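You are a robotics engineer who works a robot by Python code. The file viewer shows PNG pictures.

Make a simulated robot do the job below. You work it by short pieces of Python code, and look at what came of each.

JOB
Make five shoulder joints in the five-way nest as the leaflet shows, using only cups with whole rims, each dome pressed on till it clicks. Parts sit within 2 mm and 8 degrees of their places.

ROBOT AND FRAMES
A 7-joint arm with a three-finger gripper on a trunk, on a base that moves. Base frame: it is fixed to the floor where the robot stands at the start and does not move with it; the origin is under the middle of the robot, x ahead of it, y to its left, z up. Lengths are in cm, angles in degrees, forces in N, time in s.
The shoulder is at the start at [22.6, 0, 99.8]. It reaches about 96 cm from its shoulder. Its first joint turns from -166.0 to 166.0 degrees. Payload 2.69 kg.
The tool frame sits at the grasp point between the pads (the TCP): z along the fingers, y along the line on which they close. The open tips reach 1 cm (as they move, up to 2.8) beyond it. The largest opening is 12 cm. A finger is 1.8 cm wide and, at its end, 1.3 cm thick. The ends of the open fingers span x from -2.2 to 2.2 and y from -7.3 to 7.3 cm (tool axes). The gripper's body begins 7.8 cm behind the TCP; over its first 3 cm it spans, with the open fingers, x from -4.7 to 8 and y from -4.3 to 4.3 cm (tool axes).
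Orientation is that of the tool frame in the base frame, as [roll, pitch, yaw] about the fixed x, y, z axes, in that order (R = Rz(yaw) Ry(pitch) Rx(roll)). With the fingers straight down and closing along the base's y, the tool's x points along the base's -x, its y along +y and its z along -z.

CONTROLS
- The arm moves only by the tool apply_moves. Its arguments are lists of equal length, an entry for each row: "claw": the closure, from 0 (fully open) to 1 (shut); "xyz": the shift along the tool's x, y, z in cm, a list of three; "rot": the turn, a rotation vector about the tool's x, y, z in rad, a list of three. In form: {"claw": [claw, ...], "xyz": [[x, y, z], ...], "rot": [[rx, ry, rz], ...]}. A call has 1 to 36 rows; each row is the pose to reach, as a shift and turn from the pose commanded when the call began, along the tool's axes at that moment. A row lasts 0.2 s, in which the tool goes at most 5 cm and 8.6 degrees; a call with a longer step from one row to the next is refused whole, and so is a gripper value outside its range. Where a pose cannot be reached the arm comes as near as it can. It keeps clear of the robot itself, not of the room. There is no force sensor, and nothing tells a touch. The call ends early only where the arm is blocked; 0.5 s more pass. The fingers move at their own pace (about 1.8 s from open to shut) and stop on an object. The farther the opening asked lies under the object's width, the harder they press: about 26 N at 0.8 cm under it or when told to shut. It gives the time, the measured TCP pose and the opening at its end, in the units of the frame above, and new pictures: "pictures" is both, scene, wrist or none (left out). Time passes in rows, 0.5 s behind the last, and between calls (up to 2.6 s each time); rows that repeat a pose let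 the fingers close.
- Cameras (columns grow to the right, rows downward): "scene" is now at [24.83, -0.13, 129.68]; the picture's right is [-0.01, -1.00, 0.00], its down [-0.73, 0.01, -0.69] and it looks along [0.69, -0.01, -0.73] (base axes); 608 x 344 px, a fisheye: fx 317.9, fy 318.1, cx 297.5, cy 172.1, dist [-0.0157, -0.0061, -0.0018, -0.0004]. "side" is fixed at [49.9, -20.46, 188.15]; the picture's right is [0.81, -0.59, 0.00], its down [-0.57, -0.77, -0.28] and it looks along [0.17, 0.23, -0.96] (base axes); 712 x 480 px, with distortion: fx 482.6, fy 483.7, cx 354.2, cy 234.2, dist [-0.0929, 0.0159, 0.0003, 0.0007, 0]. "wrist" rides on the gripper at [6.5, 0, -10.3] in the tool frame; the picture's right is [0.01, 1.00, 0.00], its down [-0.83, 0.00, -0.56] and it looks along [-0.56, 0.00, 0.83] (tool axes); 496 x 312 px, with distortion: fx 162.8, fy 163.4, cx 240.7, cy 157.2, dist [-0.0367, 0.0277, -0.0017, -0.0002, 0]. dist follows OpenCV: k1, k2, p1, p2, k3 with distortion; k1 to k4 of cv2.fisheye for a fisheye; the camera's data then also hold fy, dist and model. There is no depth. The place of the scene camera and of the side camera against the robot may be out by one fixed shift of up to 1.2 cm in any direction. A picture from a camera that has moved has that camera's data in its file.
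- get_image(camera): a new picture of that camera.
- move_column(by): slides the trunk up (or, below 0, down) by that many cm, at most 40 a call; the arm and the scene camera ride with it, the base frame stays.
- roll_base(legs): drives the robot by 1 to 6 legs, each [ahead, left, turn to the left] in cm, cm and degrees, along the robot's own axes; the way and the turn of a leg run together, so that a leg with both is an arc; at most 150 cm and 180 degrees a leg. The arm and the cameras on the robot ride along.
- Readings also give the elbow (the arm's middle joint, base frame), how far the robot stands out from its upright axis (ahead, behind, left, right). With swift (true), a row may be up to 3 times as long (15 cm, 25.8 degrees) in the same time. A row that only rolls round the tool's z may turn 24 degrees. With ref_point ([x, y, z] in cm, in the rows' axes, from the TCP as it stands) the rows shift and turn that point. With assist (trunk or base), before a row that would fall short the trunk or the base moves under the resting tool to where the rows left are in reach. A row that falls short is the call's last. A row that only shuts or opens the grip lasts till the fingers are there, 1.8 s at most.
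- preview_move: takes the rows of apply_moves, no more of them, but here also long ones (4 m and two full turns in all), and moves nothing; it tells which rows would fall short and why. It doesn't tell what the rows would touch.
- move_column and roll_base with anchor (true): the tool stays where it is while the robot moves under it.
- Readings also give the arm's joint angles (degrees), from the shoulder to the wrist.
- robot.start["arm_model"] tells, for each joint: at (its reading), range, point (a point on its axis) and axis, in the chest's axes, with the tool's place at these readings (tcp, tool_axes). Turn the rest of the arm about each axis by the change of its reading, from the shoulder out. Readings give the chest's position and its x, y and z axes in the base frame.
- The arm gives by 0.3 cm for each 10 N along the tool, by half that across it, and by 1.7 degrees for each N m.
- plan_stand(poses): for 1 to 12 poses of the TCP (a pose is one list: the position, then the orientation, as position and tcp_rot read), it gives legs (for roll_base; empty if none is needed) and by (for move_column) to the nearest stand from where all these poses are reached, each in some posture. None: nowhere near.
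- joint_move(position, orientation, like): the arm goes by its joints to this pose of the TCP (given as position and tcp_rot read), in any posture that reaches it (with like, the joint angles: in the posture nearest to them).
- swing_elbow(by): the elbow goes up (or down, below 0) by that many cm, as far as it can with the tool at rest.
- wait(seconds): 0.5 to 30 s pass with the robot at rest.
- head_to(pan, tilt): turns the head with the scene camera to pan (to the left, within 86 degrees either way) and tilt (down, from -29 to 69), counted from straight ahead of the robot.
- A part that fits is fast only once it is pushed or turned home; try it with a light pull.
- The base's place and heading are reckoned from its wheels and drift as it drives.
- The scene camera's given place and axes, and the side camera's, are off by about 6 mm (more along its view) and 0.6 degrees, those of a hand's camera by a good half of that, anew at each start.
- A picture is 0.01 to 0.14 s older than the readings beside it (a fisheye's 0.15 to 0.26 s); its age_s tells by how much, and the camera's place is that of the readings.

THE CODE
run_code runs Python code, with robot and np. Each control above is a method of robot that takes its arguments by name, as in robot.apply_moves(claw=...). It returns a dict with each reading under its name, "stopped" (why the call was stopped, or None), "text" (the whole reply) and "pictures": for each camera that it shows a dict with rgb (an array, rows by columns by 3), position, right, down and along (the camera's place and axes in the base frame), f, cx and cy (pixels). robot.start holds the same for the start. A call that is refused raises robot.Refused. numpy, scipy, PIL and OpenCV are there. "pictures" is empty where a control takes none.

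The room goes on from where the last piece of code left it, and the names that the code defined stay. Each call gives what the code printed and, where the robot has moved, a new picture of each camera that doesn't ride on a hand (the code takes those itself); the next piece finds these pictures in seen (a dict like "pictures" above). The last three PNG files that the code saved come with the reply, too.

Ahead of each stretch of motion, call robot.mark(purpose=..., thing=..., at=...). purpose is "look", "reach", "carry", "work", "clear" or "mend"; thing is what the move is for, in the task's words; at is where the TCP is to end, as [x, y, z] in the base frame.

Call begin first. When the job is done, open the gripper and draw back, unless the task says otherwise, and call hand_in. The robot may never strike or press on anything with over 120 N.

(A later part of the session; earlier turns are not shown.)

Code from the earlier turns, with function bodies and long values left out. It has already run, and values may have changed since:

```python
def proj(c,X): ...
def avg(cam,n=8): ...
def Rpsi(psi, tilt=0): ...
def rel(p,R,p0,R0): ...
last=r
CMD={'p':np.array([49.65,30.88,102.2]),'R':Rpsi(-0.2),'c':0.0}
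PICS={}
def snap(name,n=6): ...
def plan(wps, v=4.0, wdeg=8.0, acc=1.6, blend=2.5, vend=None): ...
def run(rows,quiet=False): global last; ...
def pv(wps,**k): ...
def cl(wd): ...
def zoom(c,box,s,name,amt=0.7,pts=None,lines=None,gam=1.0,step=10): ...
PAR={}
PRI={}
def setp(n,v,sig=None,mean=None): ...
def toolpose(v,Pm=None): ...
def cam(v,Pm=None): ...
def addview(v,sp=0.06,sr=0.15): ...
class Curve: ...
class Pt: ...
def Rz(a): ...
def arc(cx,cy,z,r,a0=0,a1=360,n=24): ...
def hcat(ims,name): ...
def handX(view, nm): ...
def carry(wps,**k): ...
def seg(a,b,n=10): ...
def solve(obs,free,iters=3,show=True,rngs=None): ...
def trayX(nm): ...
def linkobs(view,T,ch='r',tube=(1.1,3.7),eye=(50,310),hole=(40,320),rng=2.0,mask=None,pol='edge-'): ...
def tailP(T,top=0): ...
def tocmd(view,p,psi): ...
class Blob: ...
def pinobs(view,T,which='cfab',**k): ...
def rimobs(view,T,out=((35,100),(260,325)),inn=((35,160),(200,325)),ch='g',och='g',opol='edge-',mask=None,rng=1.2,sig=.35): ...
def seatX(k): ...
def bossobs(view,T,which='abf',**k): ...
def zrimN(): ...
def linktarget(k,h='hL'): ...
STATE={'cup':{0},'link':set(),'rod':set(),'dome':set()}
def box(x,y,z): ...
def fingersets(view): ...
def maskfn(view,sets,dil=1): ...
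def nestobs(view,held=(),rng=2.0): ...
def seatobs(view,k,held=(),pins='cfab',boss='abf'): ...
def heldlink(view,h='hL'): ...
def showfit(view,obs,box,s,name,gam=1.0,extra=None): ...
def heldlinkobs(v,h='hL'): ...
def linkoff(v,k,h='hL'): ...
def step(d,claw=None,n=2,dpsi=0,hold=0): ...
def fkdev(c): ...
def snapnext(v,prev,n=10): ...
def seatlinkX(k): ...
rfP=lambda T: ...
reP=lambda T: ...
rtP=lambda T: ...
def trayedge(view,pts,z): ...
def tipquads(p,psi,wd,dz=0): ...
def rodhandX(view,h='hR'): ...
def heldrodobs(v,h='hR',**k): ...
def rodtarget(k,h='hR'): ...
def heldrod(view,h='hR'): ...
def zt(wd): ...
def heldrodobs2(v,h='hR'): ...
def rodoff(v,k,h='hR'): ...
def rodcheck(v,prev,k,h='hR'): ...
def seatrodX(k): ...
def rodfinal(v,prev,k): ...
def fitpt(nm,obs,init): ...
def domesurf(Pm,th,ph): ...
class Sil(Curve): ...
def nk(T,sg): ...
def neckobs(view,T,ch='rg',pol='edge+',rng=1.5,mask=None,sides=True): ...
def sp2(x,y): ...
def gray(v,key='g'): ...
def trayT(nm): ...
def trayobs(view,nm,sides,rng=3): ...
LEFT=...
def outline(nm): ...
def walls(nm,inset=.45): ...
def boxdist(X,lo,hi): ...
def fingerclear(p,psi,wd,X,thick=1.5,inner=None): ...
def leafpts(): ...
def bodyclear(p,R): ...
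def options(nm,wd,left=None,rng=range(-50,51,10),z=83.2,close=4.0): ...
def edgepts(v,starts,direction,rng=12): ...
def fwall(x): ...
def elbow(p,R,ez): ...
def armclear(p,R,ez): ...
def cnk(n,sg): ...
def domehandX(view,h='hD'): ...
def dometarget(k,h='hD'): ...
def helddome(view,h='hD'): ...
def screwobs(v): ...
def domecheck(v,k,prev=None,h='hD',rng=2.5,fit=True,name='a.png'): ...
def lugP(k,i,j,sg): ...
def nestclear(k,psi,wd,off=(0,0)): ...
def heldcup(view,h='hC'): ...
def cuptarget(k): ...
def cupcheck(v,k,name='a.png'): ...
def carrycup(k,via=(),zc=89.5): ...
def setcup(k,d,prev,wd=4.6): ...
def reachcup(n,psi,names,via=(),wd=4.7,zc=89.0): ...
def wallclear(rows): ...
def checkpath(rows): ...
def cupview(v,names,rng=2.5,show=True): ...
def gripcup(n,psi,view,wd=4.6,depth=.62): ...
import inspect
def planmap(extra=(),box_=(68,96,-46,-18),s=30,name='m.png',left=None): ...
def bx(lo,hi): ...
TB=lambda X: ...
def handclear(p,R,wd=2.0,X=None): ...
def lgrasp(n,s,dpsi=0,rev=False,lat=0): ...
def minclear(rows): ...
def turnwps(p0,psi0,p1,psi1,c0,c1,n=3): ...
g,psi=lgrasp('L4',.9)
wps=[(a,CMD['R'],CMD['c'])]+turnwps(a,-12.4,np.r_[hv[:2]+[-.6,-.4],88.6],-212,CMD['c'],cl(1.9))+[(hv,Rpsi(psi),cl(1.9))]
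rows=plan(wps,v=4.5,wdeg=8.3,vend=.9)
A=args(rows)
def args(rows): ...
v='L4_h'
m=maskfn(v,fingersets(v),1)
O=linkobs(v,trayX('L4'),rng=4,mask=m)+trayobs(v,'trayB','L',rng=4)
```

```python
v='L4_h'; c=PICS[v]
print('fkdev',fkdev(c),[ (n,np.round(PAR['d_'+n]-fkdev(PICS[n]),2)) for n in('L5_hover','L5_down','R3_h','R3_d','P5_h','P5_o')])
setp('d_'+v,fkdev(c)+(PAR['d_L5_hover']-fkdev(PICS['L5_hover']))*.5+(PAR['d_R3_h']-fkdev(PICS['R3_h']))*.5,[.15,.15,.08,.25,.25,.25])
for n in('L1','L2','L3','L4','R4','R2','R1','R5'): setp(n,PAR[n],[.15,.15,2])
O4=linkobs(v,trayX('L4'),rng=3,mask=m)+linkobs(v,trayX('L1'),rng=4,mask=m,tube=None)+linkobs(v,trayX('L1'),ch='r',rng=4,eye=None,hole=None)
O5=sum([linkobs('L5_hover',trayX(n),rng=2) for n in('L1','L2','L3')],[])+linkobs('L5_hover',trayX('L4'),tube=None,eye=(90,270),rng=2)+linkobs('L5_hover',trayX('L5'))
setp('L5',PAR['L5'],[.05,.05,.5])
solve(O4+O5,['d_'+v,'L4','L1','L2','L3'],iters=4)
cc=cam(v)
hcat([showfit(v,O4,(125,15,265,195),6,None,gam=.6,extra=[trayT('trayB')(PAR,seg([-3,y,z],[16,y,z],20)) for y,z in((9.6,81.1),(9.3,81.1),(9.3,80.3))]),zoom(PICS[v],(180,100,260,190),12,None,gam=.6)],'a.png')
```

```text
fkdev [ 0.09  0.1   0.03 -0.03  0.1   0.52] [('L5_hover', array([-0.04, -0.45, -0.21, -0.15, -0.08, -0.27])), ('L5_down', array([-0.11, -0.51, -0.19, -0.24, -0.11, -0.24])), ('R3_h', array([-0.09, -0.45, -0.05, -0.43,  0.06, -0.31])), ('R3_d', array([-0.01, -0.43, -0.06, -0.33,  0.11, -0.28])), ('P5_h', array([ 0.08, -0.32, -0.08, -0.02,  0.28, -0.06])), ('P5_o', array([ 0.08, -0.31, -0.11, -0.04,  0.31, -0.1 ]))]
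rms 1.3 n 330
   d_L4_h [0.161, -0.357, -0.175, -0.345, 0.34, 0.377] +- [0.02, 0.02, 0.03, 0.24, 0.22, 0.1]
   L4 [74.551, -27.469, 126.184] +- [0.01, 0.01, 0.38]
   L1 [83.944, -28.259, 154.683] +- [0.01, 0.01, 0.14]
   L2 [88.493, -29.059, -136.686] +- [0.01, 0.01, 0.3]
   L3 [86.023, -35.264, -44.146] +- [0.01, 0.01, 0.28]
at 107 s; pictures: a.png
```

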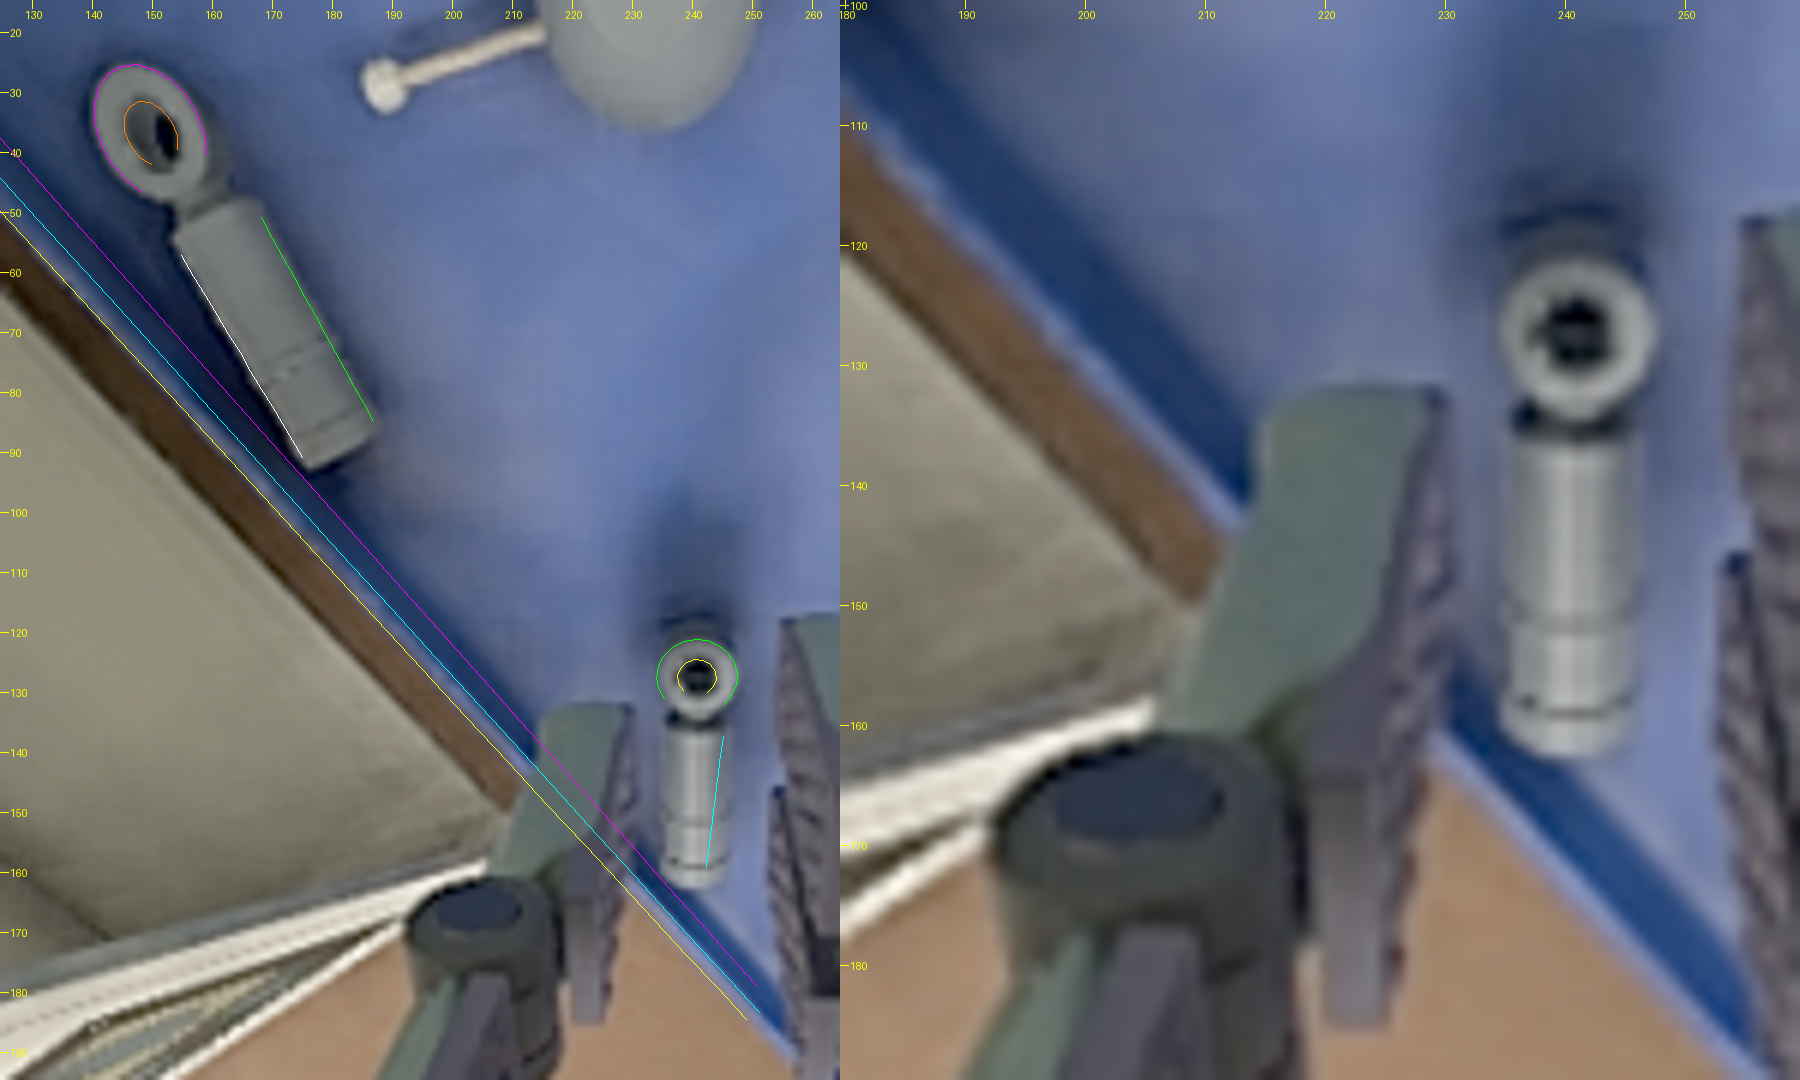

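```python
PAR['L4'][2]=131.1
O4=linkobs(v,trayX('L4'),rng=2)+linkobs(v,trayX('L1'),rng=2)
solve(O4+O5,['d_'+v,'L4','L1'],iters=3)
g,psi=lgrasp('L4',.8,lat=.2); g[2]=83.25
pg,Rg=tocmd(v,g,psi); pg[:2]=CMD['p'][:2]+.85*(pg[:2]-CMD['p'][:2])+.15*(g[:2]-CMD['p'][:2]-[.08,-.3]); print(g,pg,CMD['p'],fingerclear(g,psi,1.96,np.vstack([walls('trayB',i) for i in(.4,.2,0)]),1.35))
run(plan([(pg+[0,0,1.1],Rg,CMD['c']),(pg,Rg,CMD['c'])],v=1.2,acc=0.5,blend=.3))
w='L4_d'; snapnext(w,v); O=linkobs(w,trayX('L4'),rng=2); solve(O+linkobs(w,trayX('L1'),rng=2),['d_'+w])
p,R=toolpose(w); print('TCP',p,'in link axes',Rz(PAR['L4'][2]).T@(p-np.r_[PAR['L4'][:2],80.77]))
hcat([showfit(w,O,(200,100,280,190),9,None,gam=.6),zoom(PICS[w],(200,100,280,190),9,None,gam=.6)],'a.png')
```

```text
rms 1.1 n 324
   d_L4_h [0.162, -0.341, -0.199, -0.321, 0.272, 0.293] +- [0.02, 0.02, 0.03, 0.24, 0.22, 0.1]
   L4 [74.551, -27.469, 131.48] +- [0.01, 0.01, 0.38]
   L1 [83.943, -28.26, 154.66] +- [0.01, 0.01, 0.14]
[ 73.87 -27.    83.25] [ 73.72 -26.67  83.45] [ 73.88 -26.64  85.4 ] 0.25649005304317063
t 107.6 n 4 cmd [ 73.72 -26.67  83.45] err [-0.02 -0.07 -0.12] rerr [0.01 0.14 0.21] w 1.96 
  q [89.0, 108.6, -94.0, 103.7, -72.7, 82.0, 61.2] elbow [38.1, -30.97, 111.03] chest [24.08, 2.97, 99.73]
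rms 1.14 n 91
   d_L4_d [0.13, -0.294, -0.201, -0.247, 0.247, 0.273] +- [0.01, 0.01, 0.02, 0.12, 0.11, 0.06]
TCP [ 73.85 -26.96  83.25] in link axes [0.84 0.19 2.48]
at 108 s; pictures: scene, side, a.png
```

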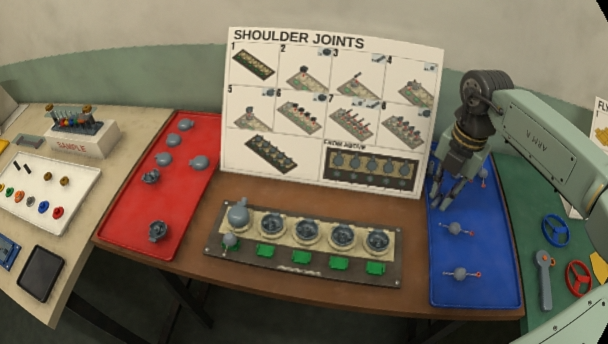

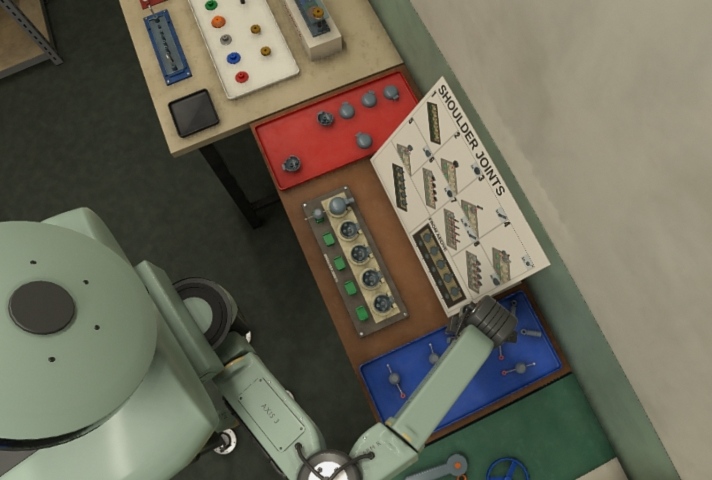

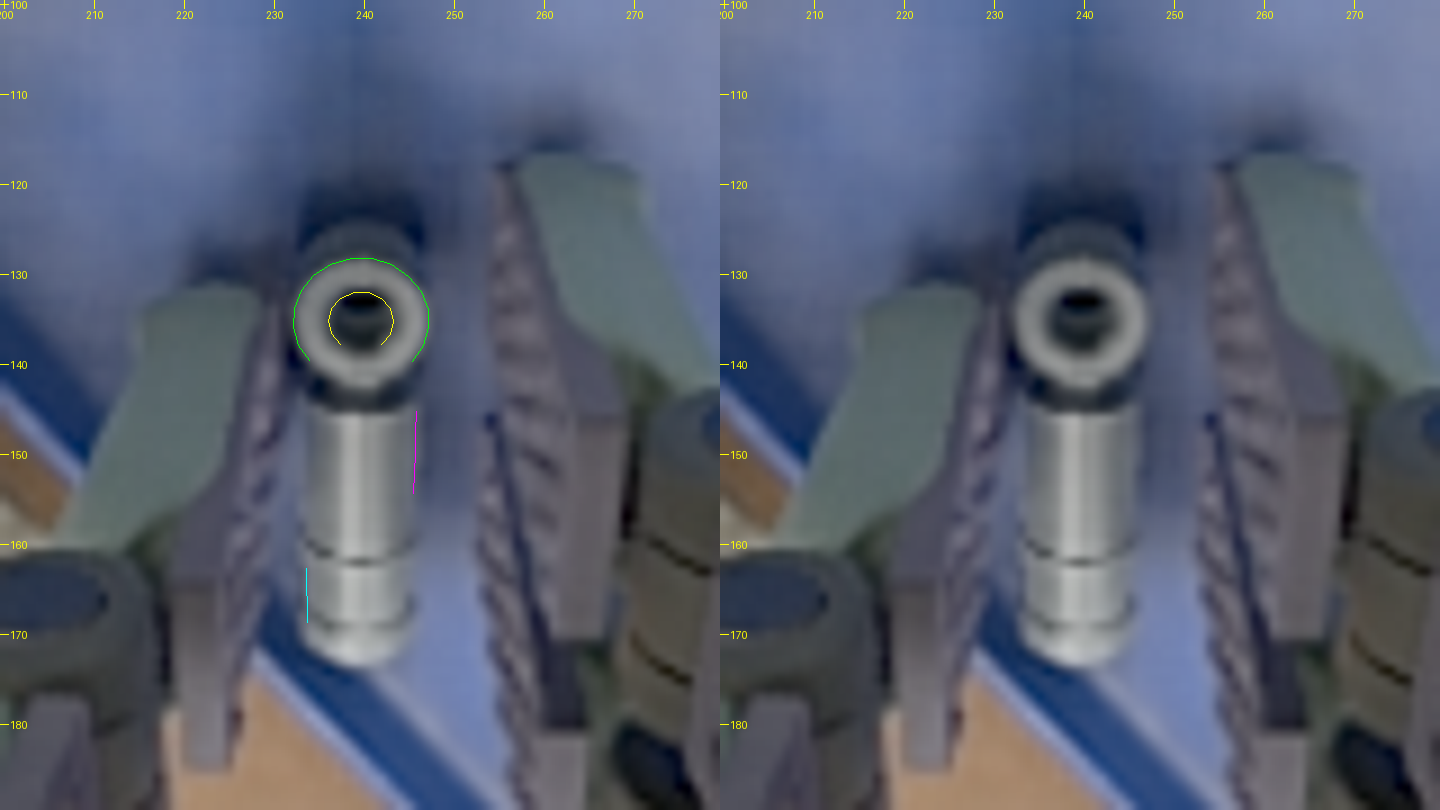

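```python
run([(CMD['p'],CMD['R'],cl(.4))])
g_='L4_g'; snapnext(g_,w); LEFT.discard('L4')
setp('hL',[-.84,0,-3.03,0,0,0],[.15,.1,.05,3,1.5,3])
O=linkobs(g_,handX(g_,'hL'),eye=(40,320),tube=None)+linkobs(g_,handX(g_,'hL'),eye=None,hole=None,tube=(2.2,3.6),ch='r',rng=1.5)
solve(O,['hL'])
hcat([showfit(g_,O,(210,110,275,185),11,None,gam=.6),zoom(PICS[g_],(210,110,275,185),11,None,gam=.6)],'a.png')
```

```text
t 108.4 n 1 cmd [ 73.72 -26.67  83.45] err [ 0.05  0.03 -0.02] rerr [0.08 0.07 0.21] w 1.2 
  q [88.9, 108.6, -94.0, 103.6, -72.7, 82.1, 61.1] elbow [38.17, -31.19, 110.9] chest [24.08, 2.97, 99.73]
rms 1.57 n 39
   hL [-0.753, 0.011, -3.059, -1.691, 1.178, -2.554] +- [0.03, 0.04, 0.05, 2.29, 1.32, 0.35]
at 108 s; pictures: scene, side, a.png
```

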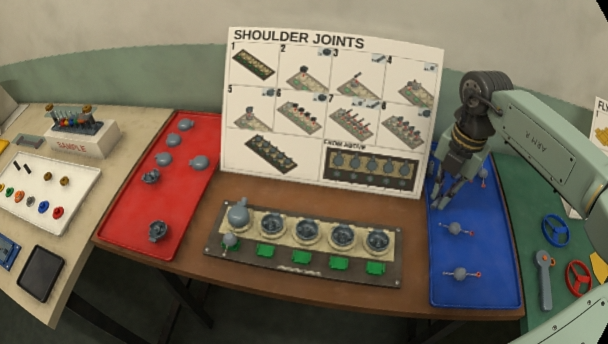

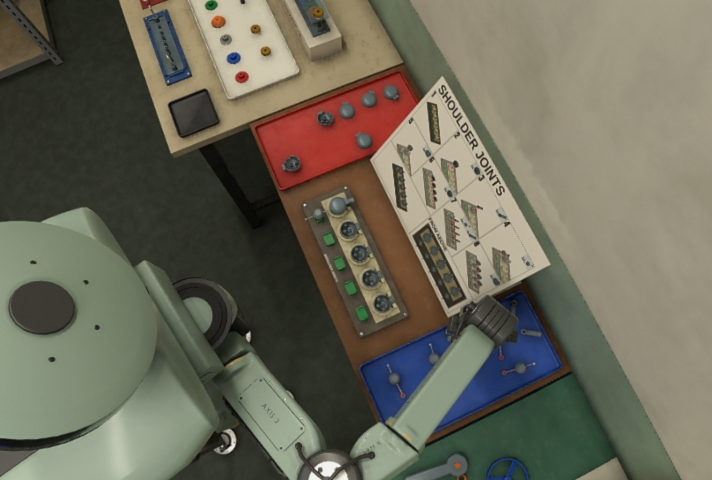

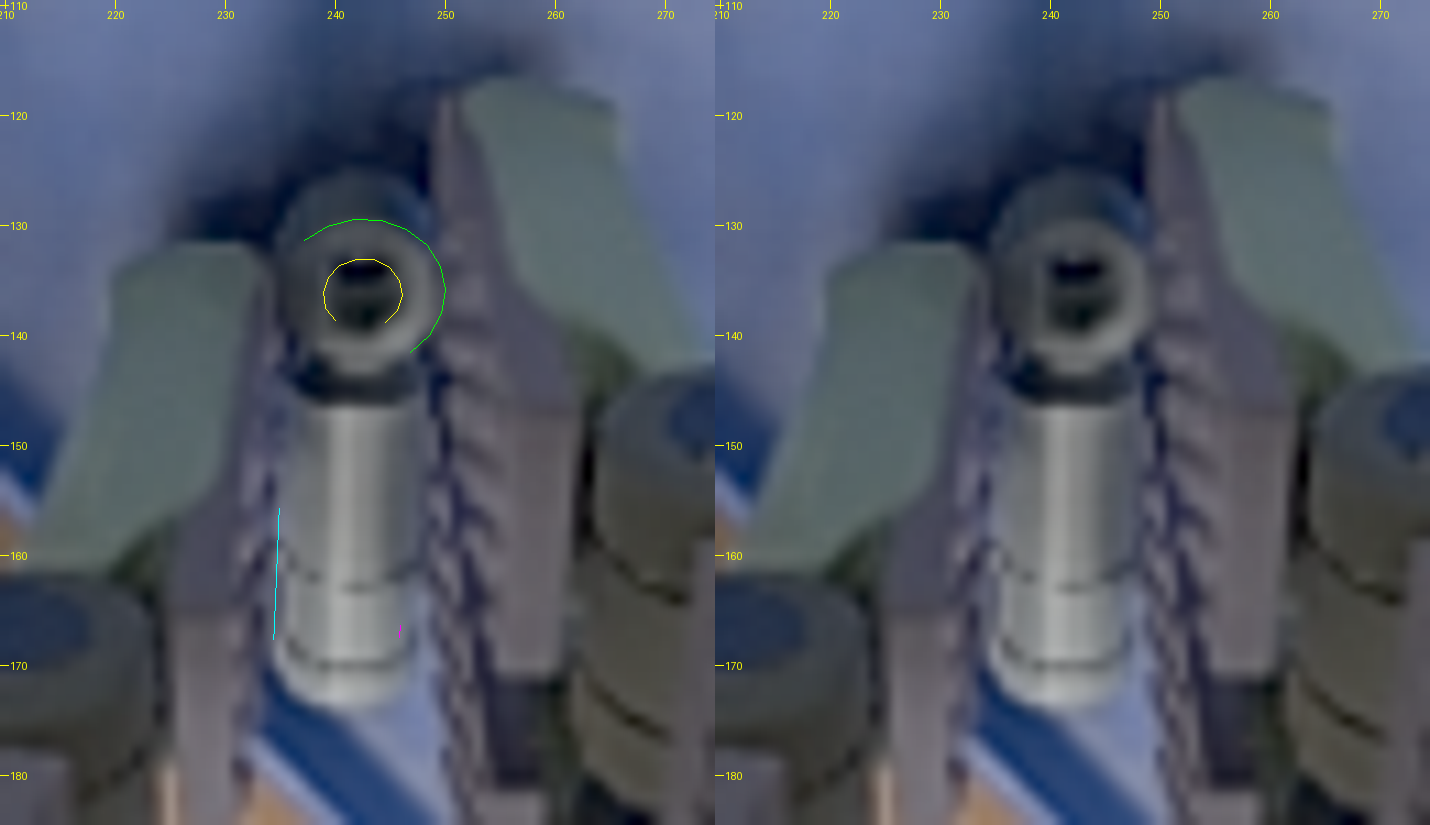

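```python
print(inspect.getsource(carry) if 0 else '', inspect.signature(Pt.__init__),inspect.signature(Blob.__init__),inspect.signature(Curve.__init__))
def tailfit(v,u,h='hL',rev=False):
    T=handX(v,h); uv=proj(cam(v),tailP(T)(PAR))[0]; return Pt(v,tailP(T),[u,uv[1]])
O=linkobs(g_,handX(g_,'hL'),eye=(40,320),tube=None)
PRI['hL']=(np.array([-.8,0,-3.04,0,0,0]),np.array([.15,.1,.04,1.5,1,3]))
solve(O+[tailfit(g_,240.85)],['hL'])
def carrylink(k,psi0,via,zc=89.0,up=.98,h='hL',rev=False):
    q,psi=linktarget(k,h); 
    while psi>10: psi-=360
    q[2]=zrimN()+up-PAR[h][2]; cg=CMD['c']; p=CMD['p'].copy()
    robot.mark(purpose='carry',thing='link onto the pin of cup %d'%(k+1),at=[float(x) for x in q-[0,0,up-.1]])
    P=np.array([[p[0],p[1],zc-1.2]]+[[a[0],a[1],zc] for a in via]+[[q[0],q[1],zc]]); s=np.r_[0,np.cumsum(np.linalg.norm(np.diff(P,axis=0),axis=1))]
    wps=[(P[0],CMD['R'],cg)]
    for t in np.linspace(0,1,7)[1:]: wps.append(([np.interp(t*s[-1],s,P[:,i]) for i in range(3)],Rpsi(psi0+(psi-psi0)*t),cg))
    wps.append((q+[-.04,.08,.08],Rpsi(psi),cg)); rows=plan(wps,v=4.5,wdeg=8.3,vend=.7); print(q,psi)
    assert minclear(rows)>.7; t=pv(wps,v=4.5,wdeg=8.3,vend=.7); assert 'every' in t; run(rows)
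def linkcheck(v,k,prev=None,h='hL',u=None):
    if prev: snapnext(v,prev)
    else: snap(v,10); addview(v,.2,.35)
    H=heldlink(v,h); ON=nestobs(v,H)+screwobs(v); solve(ON,['d_'+v],show=False); OS=seatobs(v,k,H); solve(ON+OS,['d_'+v])
    OL=heldlinkobs(v,h); d=linkoff(v,k,h)
    hcat([showfit(v,OS+OL,(205,95,280,180),10,None,gam=.6),zoom(PICS[v],(205,95,280,180),10,None,gam=.6)],'a.png'); return d
carrylink(1,-228.8,[(68,-19)])
d=linkcheck('K2_a',1)
```

```text
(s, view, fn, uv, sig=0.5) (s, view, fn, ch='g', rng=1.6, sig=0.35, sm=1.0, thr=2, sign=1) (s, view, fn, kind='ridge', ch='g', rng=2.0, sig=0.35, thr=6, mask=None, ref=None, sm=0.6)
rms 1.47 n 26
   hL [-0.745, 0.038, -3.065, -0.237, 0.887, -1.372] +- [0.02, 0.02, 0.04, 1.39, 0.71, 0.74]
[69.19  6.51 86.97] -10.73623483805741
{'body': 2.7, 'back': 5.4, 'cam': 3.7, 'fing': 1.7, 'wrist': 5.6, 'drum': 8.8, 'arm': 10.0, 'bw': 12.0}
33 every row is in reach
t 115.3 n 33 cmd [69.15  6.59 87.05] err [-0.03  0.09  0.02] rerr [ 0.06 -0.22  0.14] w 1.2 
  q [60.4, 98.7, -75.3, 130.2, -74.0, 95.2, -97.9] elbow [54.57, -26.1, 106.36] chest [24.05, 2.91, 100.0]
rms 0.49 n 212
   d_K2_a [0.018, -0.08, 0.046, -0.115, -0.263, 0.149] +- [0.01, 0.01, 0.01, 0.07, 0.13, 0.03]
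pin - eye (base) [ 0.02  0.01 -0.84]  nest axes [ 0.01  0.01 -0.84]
at 115 s; pictures: scene, side, a.png
```

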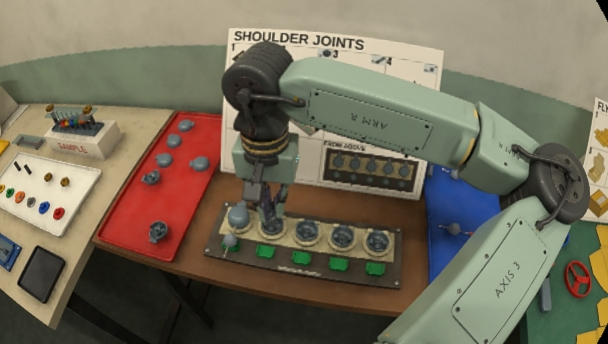

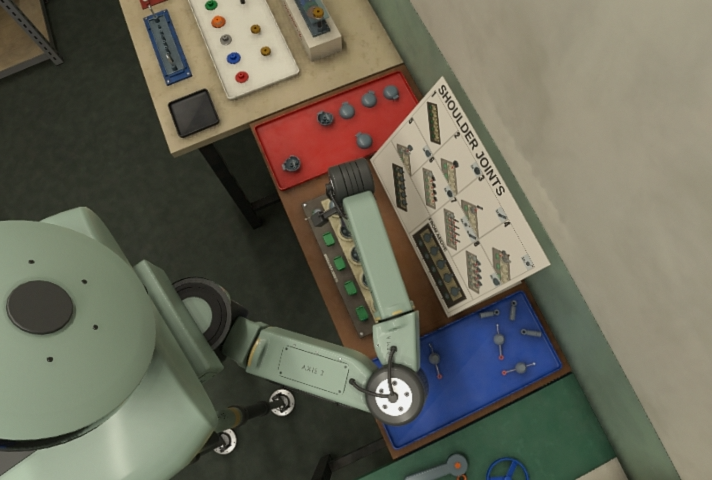

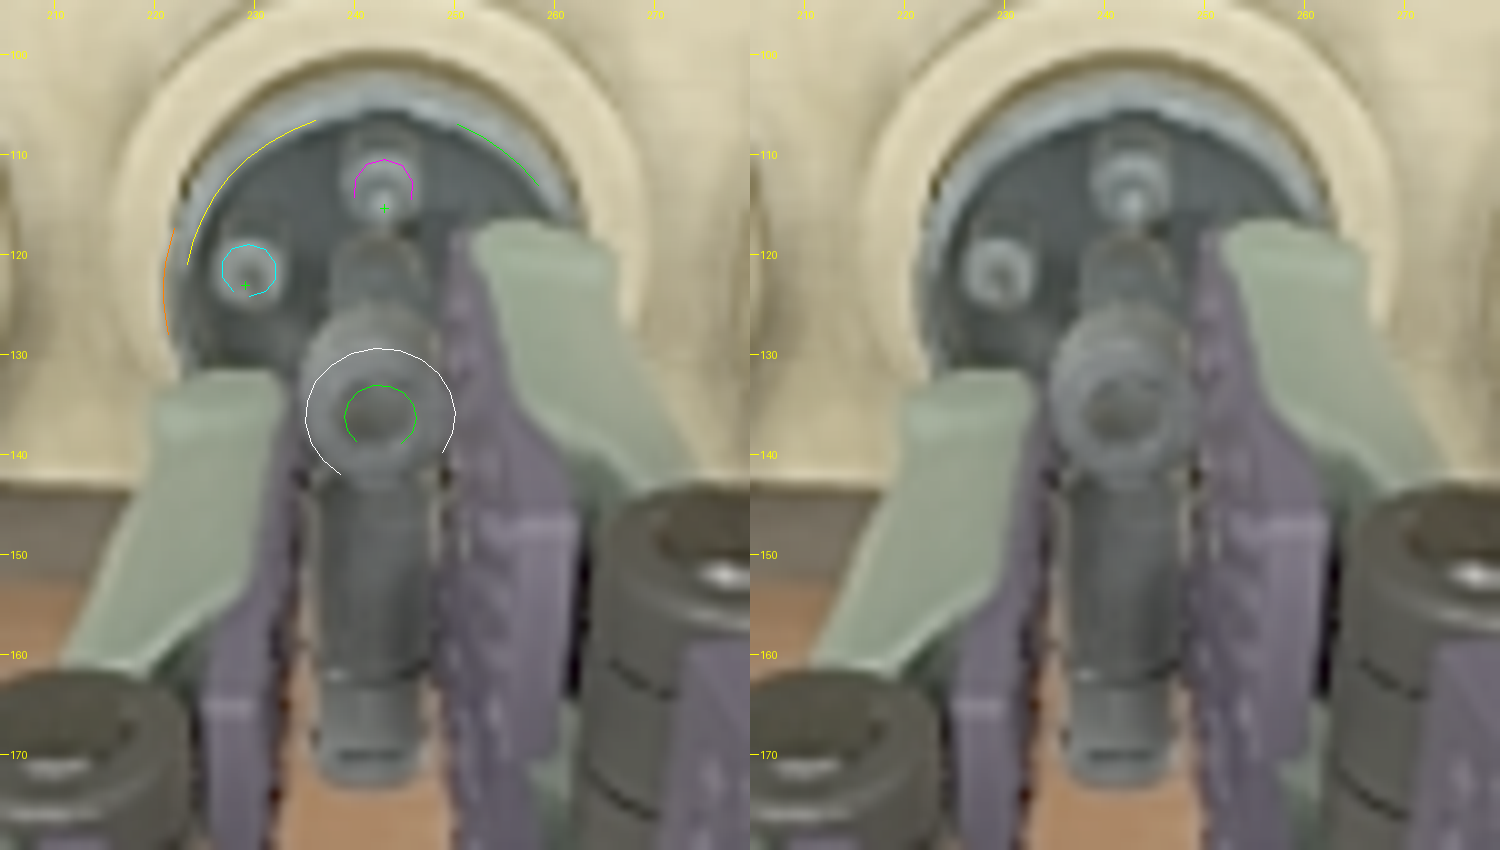

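```python
def enh(v,bx_,s,lo=None,hi=None,extra=None,obs=()):
    c=dict(cam(v)); im=c['rgb']; sub=im[bx_[1]:bx_[3],bx_[0]:bx_[2]]
    lo=np.percentile(sub,1) if lo is None else lo; hi=np.percentile(sub,97) if hi is None else hi
    c['rgb']=np.clip((im-lo)/(hi-lo)*255,0,255); return zoom(c,bx_,s,None,lines=[proj(c,e) for e in extra] if extra else None)
v='K2_a'; snap_=avg('wrist',25); PICS[v]['rgb']=(PICS[v]['rgb']*10+snap_['rgb']*25)/35
T=handX(v,'hL'); ex=[T(PAR,arc(0,0,.865,.626,n=30)),T(PAR,arc(0,0,.865,.3,n=30)),T(PAR,arc(0,0,0,.626,120,240,n=30)),T(PAR,seg([.8,.55,.55],[3.86,.55,.55])),T(PAR,seg([.8,-.55,.55],[3.86,-.55,.55]))]
hcat([enh(v,(228,110,256,178),14,60,140),enh(v,(228,110,256,178),14,60,140,extra=ex),enh('L4_g',(228,110,256,178),14,0,110),enh('K1_a',(228,100,256,168),14,60,150)],'a.png')
```

```text
at 115 s; pictures: a.png
```

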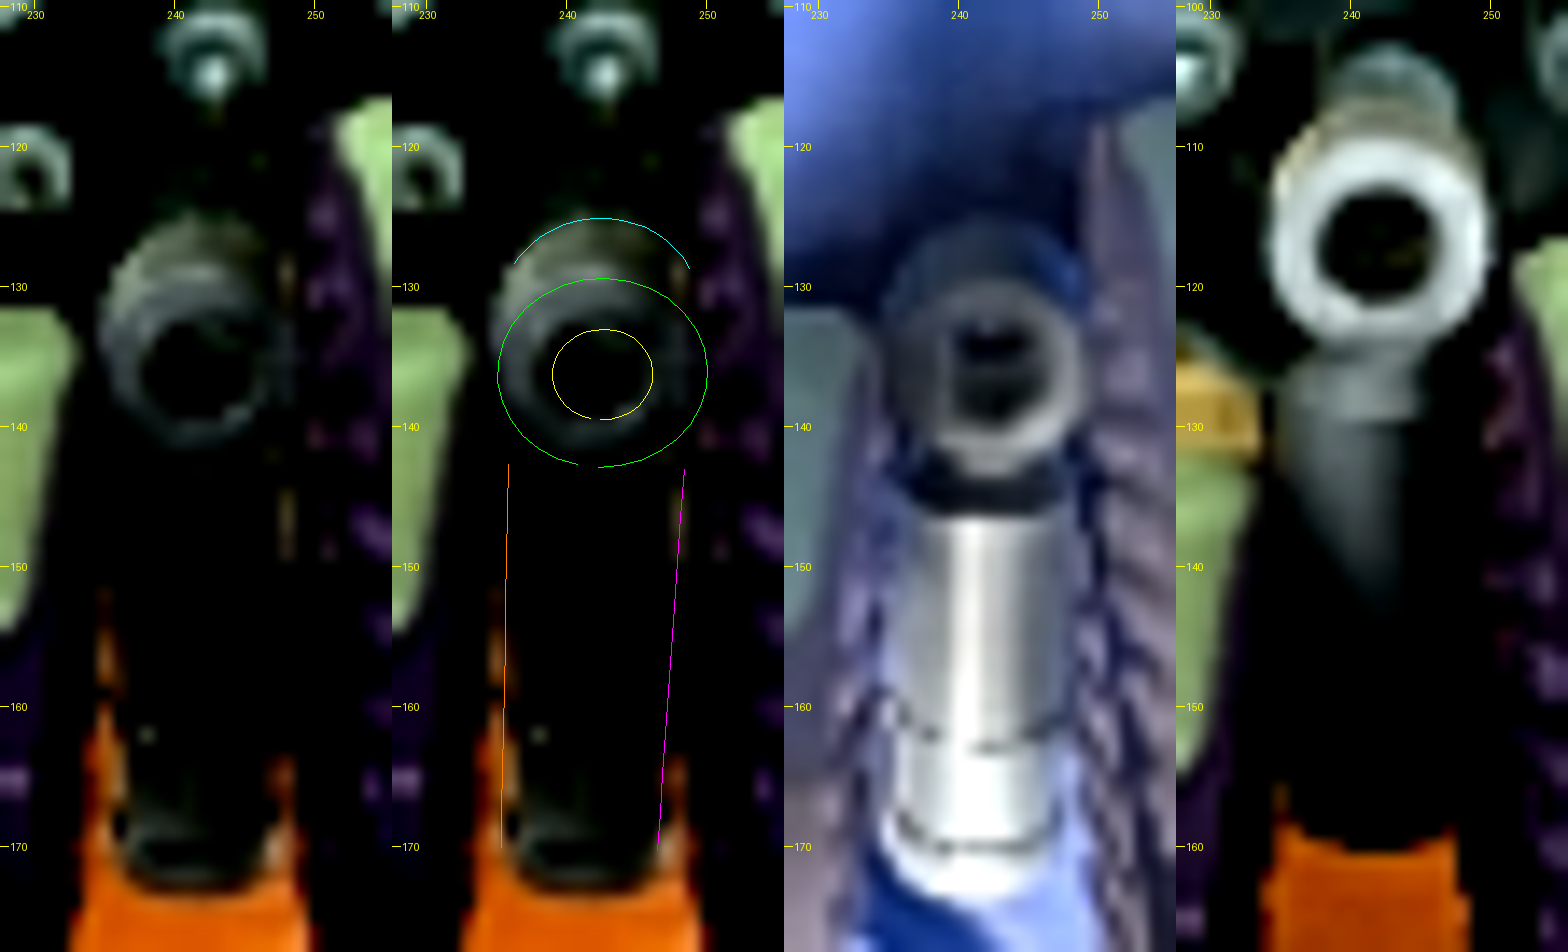

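```python
PAR['hL'][:2]=[-.785,0.0]; PAR['hL'][5]=-.5
d=linkoff(v,1)
p=CMD['p']+[d[0],d[1],0]; R=Rz(-.6)@CMD['R']; cg=CMD['c']
run([(p+[0,0,-1.0*f],R,cg) for f in(.15,.45,.75,1)])
d=linkcheck('K2_b',1,'K2_a'); p,R=toolpose('K2_b'); print('tips over rim',p[2]-zt(1.2)-zrimN())
```

```text
pin - eye (base) [ 0.06  0.04 -0.84]  nest axes [ 0.05  0.05 -0.84]
t 116.4 n 4 cmd [69.21  6.63 86.05] err [-0.09 -0.05  0.01] rerr [ 0.16 -0.24  0.24] w 1.2 
  q [60.4, 98.1, -76.7, 130.7, -75.3, 94.5, -97.2] elbow [54.64, -26.57, 106.09] chest [24.04, 2.92, 100.01]
rms 0.71 n 192
   d_K2_b [-0.062, -0.097, 0.04, -0.063, -0.159, 0.238] +- [0.01, 0.01, 0.01, 0.05, 0.09, 0.03]
pin - eye (base) [0.08 0.01 0.16]  nest axes [0.08 0.03 0.16]
tips over rim 0.40648698529452076
at 116 s; pictures: scene, side, a.png
```

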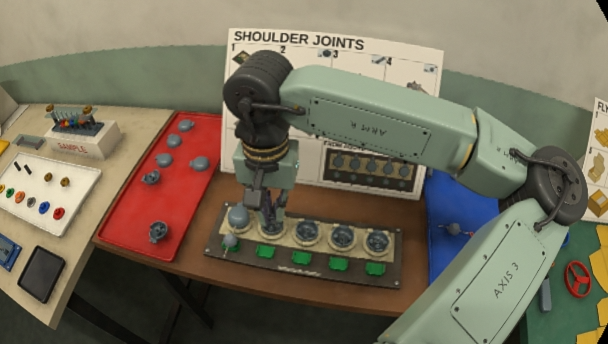

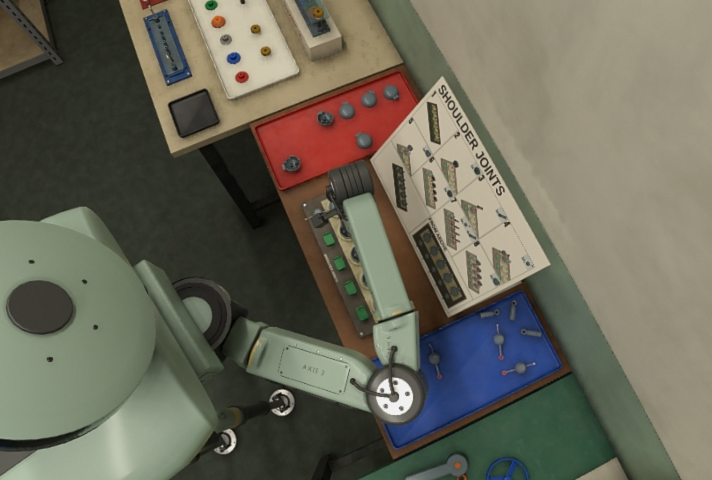

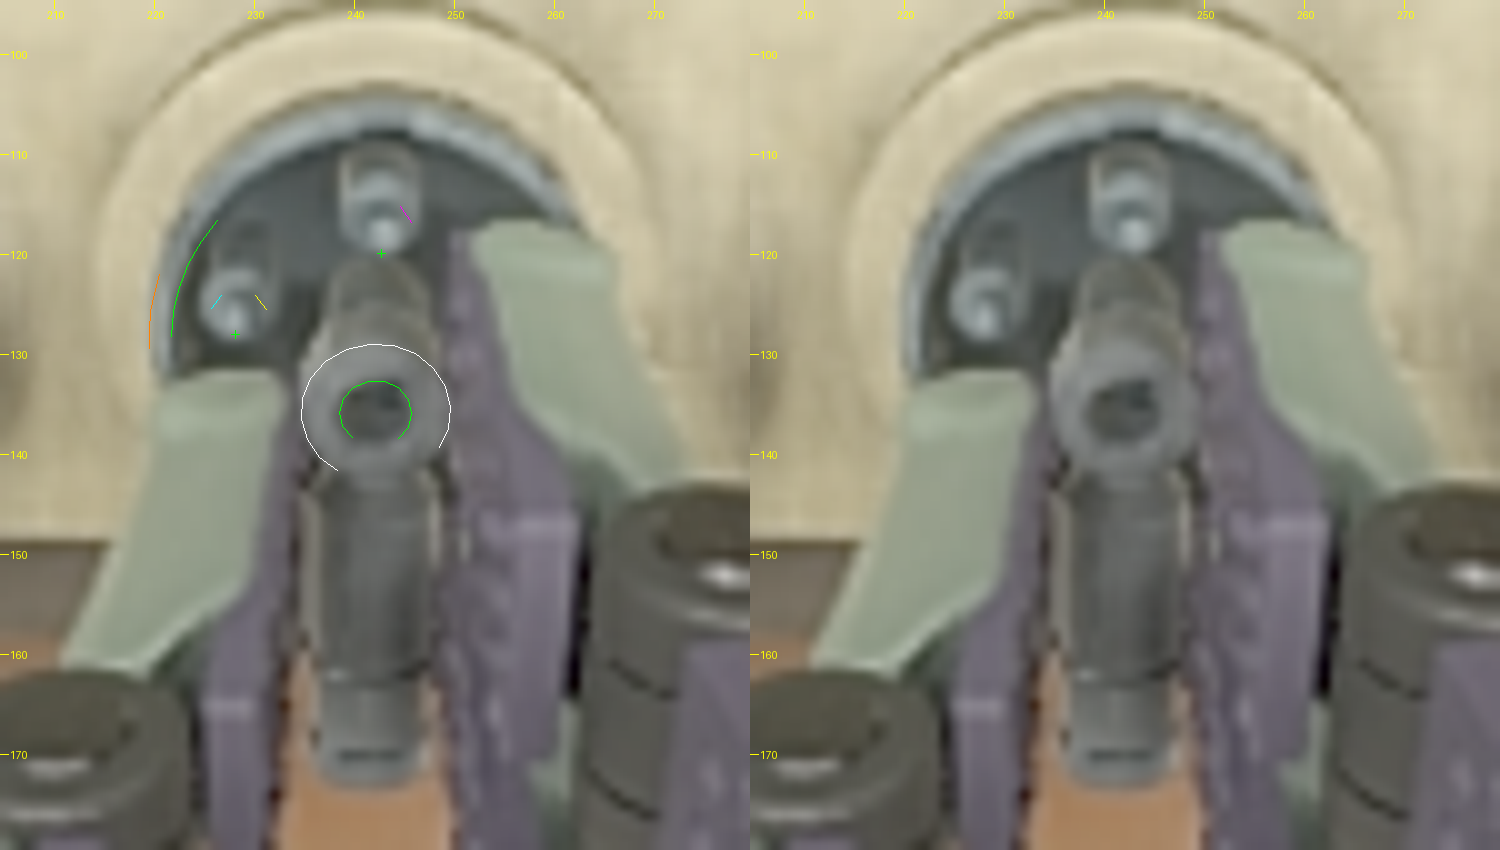

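```python
v='K2_b'; old=PAR['seat1'].copy(); print(PRI['seat1'])
PICS[v]['rgb']=(PICS[v]['rgb']*10+avg('wrist',20)['rgb']*20)/30
H=heldlink(v); ON=nestobs(v,H)+screwobs(v); solve(ON,['d_'+v])
setp('seat1',[-.05,0,0,0,0,0],[.2,.1,.1,2,3,3])
T=seatX(1); m=maskfn(v,fingersets(v)+H,0)
OS=rimobs(v,T,out=None,ch='b',mask=m)+bossobs(v,T,'abf',mask=m)+pinobs(v,T,'f')+[o for o in pinobs(v,T,'ab') if proj(cam(v),o.fn(PAR))[0,0]<240]
OS+=[Curve(v,lambda Pm:T(Pm,arc(0,0,0,Pm['rimio'][1],110,250,24)),'edge+','y',1.5,thr=4,ref=lambda Pm:T(Pm,[0,0,0]),mask=m)]
solve(ON+OS,['d_'+v,'seat1'],iters=4); linkoff(v,1)
hcat([showfit(v,OS,(210,90,275,150),11,None,gam=.9),zoom(PICS['K2_a'],(210,90,275,150),11,None,gam=.9)],'a.png')
print(last['text'])
```

```text
(array([0., 0., 0., 0., 0., 0.]), array([0.1 , 0.1 , 0.02, 0.7 , 0.7 , 3.  ]))
rms 0.55 n 172
   d_K2_b [-0.066, -0.101, 0.039, -0.055, -0.186, 0.238] +- [0.01, 0.01, 0.01, 0.05, 0.09, 0.03]
rms 0.56 n 226
   d_K2_b [-0.067, -0.101, 0.04, -0.055, -0.188, 0.237] +- [0.01, 0.01, 0.01, 0.05, 0.09, 0.03]
   seat1 [-0.021, 0.002, -0.002, -0.754, -1.942, 0.689] +- [0.02, 0.01, 0.08, 1.42, 1.97, 0.79]
pin - eye (base) [-0.06  0.05  0.19]  nest axes [-0.07  0.03  0.19]
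t: 116.4
position: [69.12, 6.58, 86.06]
tcp_rot: [179.8, 0.2, 168.9]
width: 1.2
joint angles: [60.4, 98.1, -76.7, 130.7, -75.3, 94.5, -97.2]
elbow: [54.64, -26.57, 106.09]
joints allow a turn about the tool's z of: [280.0, -70.0]
trunk travel left (down, up): [-57.5, 3.8]
robot x, y, heading: [11.67, 2.84, -0.1]
stands out: [62.5, 30.6, 30.6, 35.4]
chest position: [24.04, 2.92, 100.01]
chest axes: [[1.0, -0.0033, 0.0], [0.0033, 1.0, 0.0], [0.0, 0.0, 1.0]]
head pan, tilt: [-0.8, 46.6]
at 116 s; pictures: a.png
```

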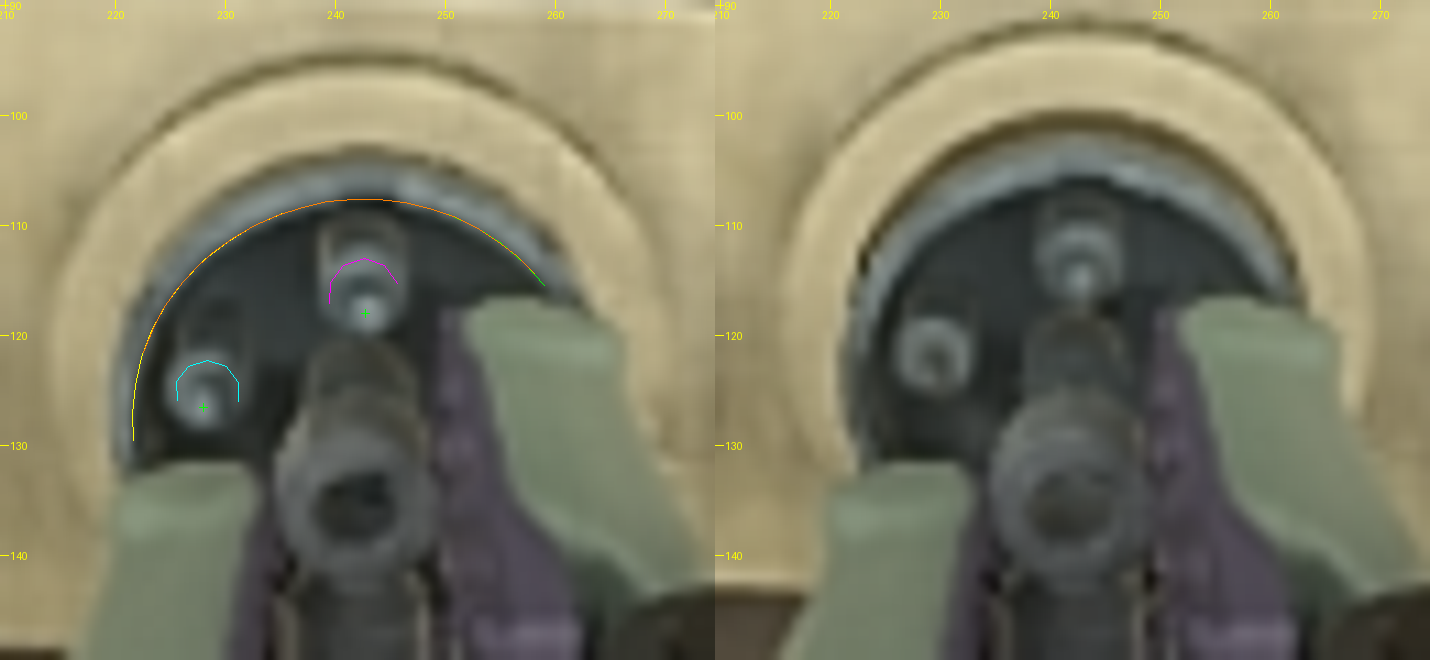

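```python
robot.mark(purpose='clear',thing='link',at=[float(x) for x in CMD['p']])
run([(CMD['p'],CMD['R'],cl(1.8))])
STATE['link'].add(1)
def linkfinal(v,prev,k):
    snapnext(v,prev,14); H=[seatlinkX(k)(PAR,box([-.65,3.9],[-.63,.63],[0.2,1.1]))]
    ON=nestobs(v,H)+screwobs(v); solve(ON,['d_'+v],show=False)
    setp('seat%d'%k,PAR['seat%d'%k]*[1,1,0,0,0,1],[.1,.1,.03,1,1,3]); T=seatX(k); m=maskfn(v,fingersets(v)+H,0)
    OS=rimobs(v,T,out=None,ch='b',mask=m)+bossobs(v,T,'abf',mask=m)+[o for o in pinobs(v,T,'abf') if m(proj(cam(v),o.fn(PAR)))[0]]
    solve(ON+OS,['d_'+v,'seat%d'%k])
    setp('sl%d'%k,[0,0,.23,0,0,0],[.05,.05,.25,3,4,3])
    OL=linkobs(v,seatlinkX(k),ch='b',eye=(40,320),tube=None,rng=1.5)+linkobs(v,seatlinkX(k),ch='rg',eye=None,hole=None,tube=(2.9,3.7),rng=1.5,pol='edge'); solve(OL,['sl%d'%k])
    hcat([showfit(v,OS+OL,(205,95,280,180),10,None,gam=.7),zoom(PICS[v],(205,95,280,180),10,None,gam=.7)],'a.png')
linkfinal('K2_c','K2_b',1)
```

```text
t 117.0 n 1 cmd [69.21  6.63 86.05] err [-0.1  -0.05  0.05] rerr [ 0.16 -0.24  0.24] w 1.84 
  q [60.4, 98.1, -76.7, 130.7, -75.3, 94.5, -97.2] elbow [54.64, -26.57, 106.09] chest [24.04, 2.92, 100.0]
rms 0.61 n 204
   d_K2_c [-0.076, -0.11, 0.077, 0.002, -0.172, 0.226] +- [0.01, 0.01, 0.01, 0.05, 0.09, 0.03]
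   seat1 [0.021, 0.044, 0.002, 0.065, -0.251, 0.435] +- [0.02, 0.01, 0.03, 0.89, 0.95, 0.78]
rms 1.18 n 49
   sl1 [-0.036, -0.039, 0.109, 1.409, -2.934, 0.897] +- [0.04, 0.02, 0.08, 2.53, 2.11, 0.26]
at 117 s; pictures: scene, side, a.png
```

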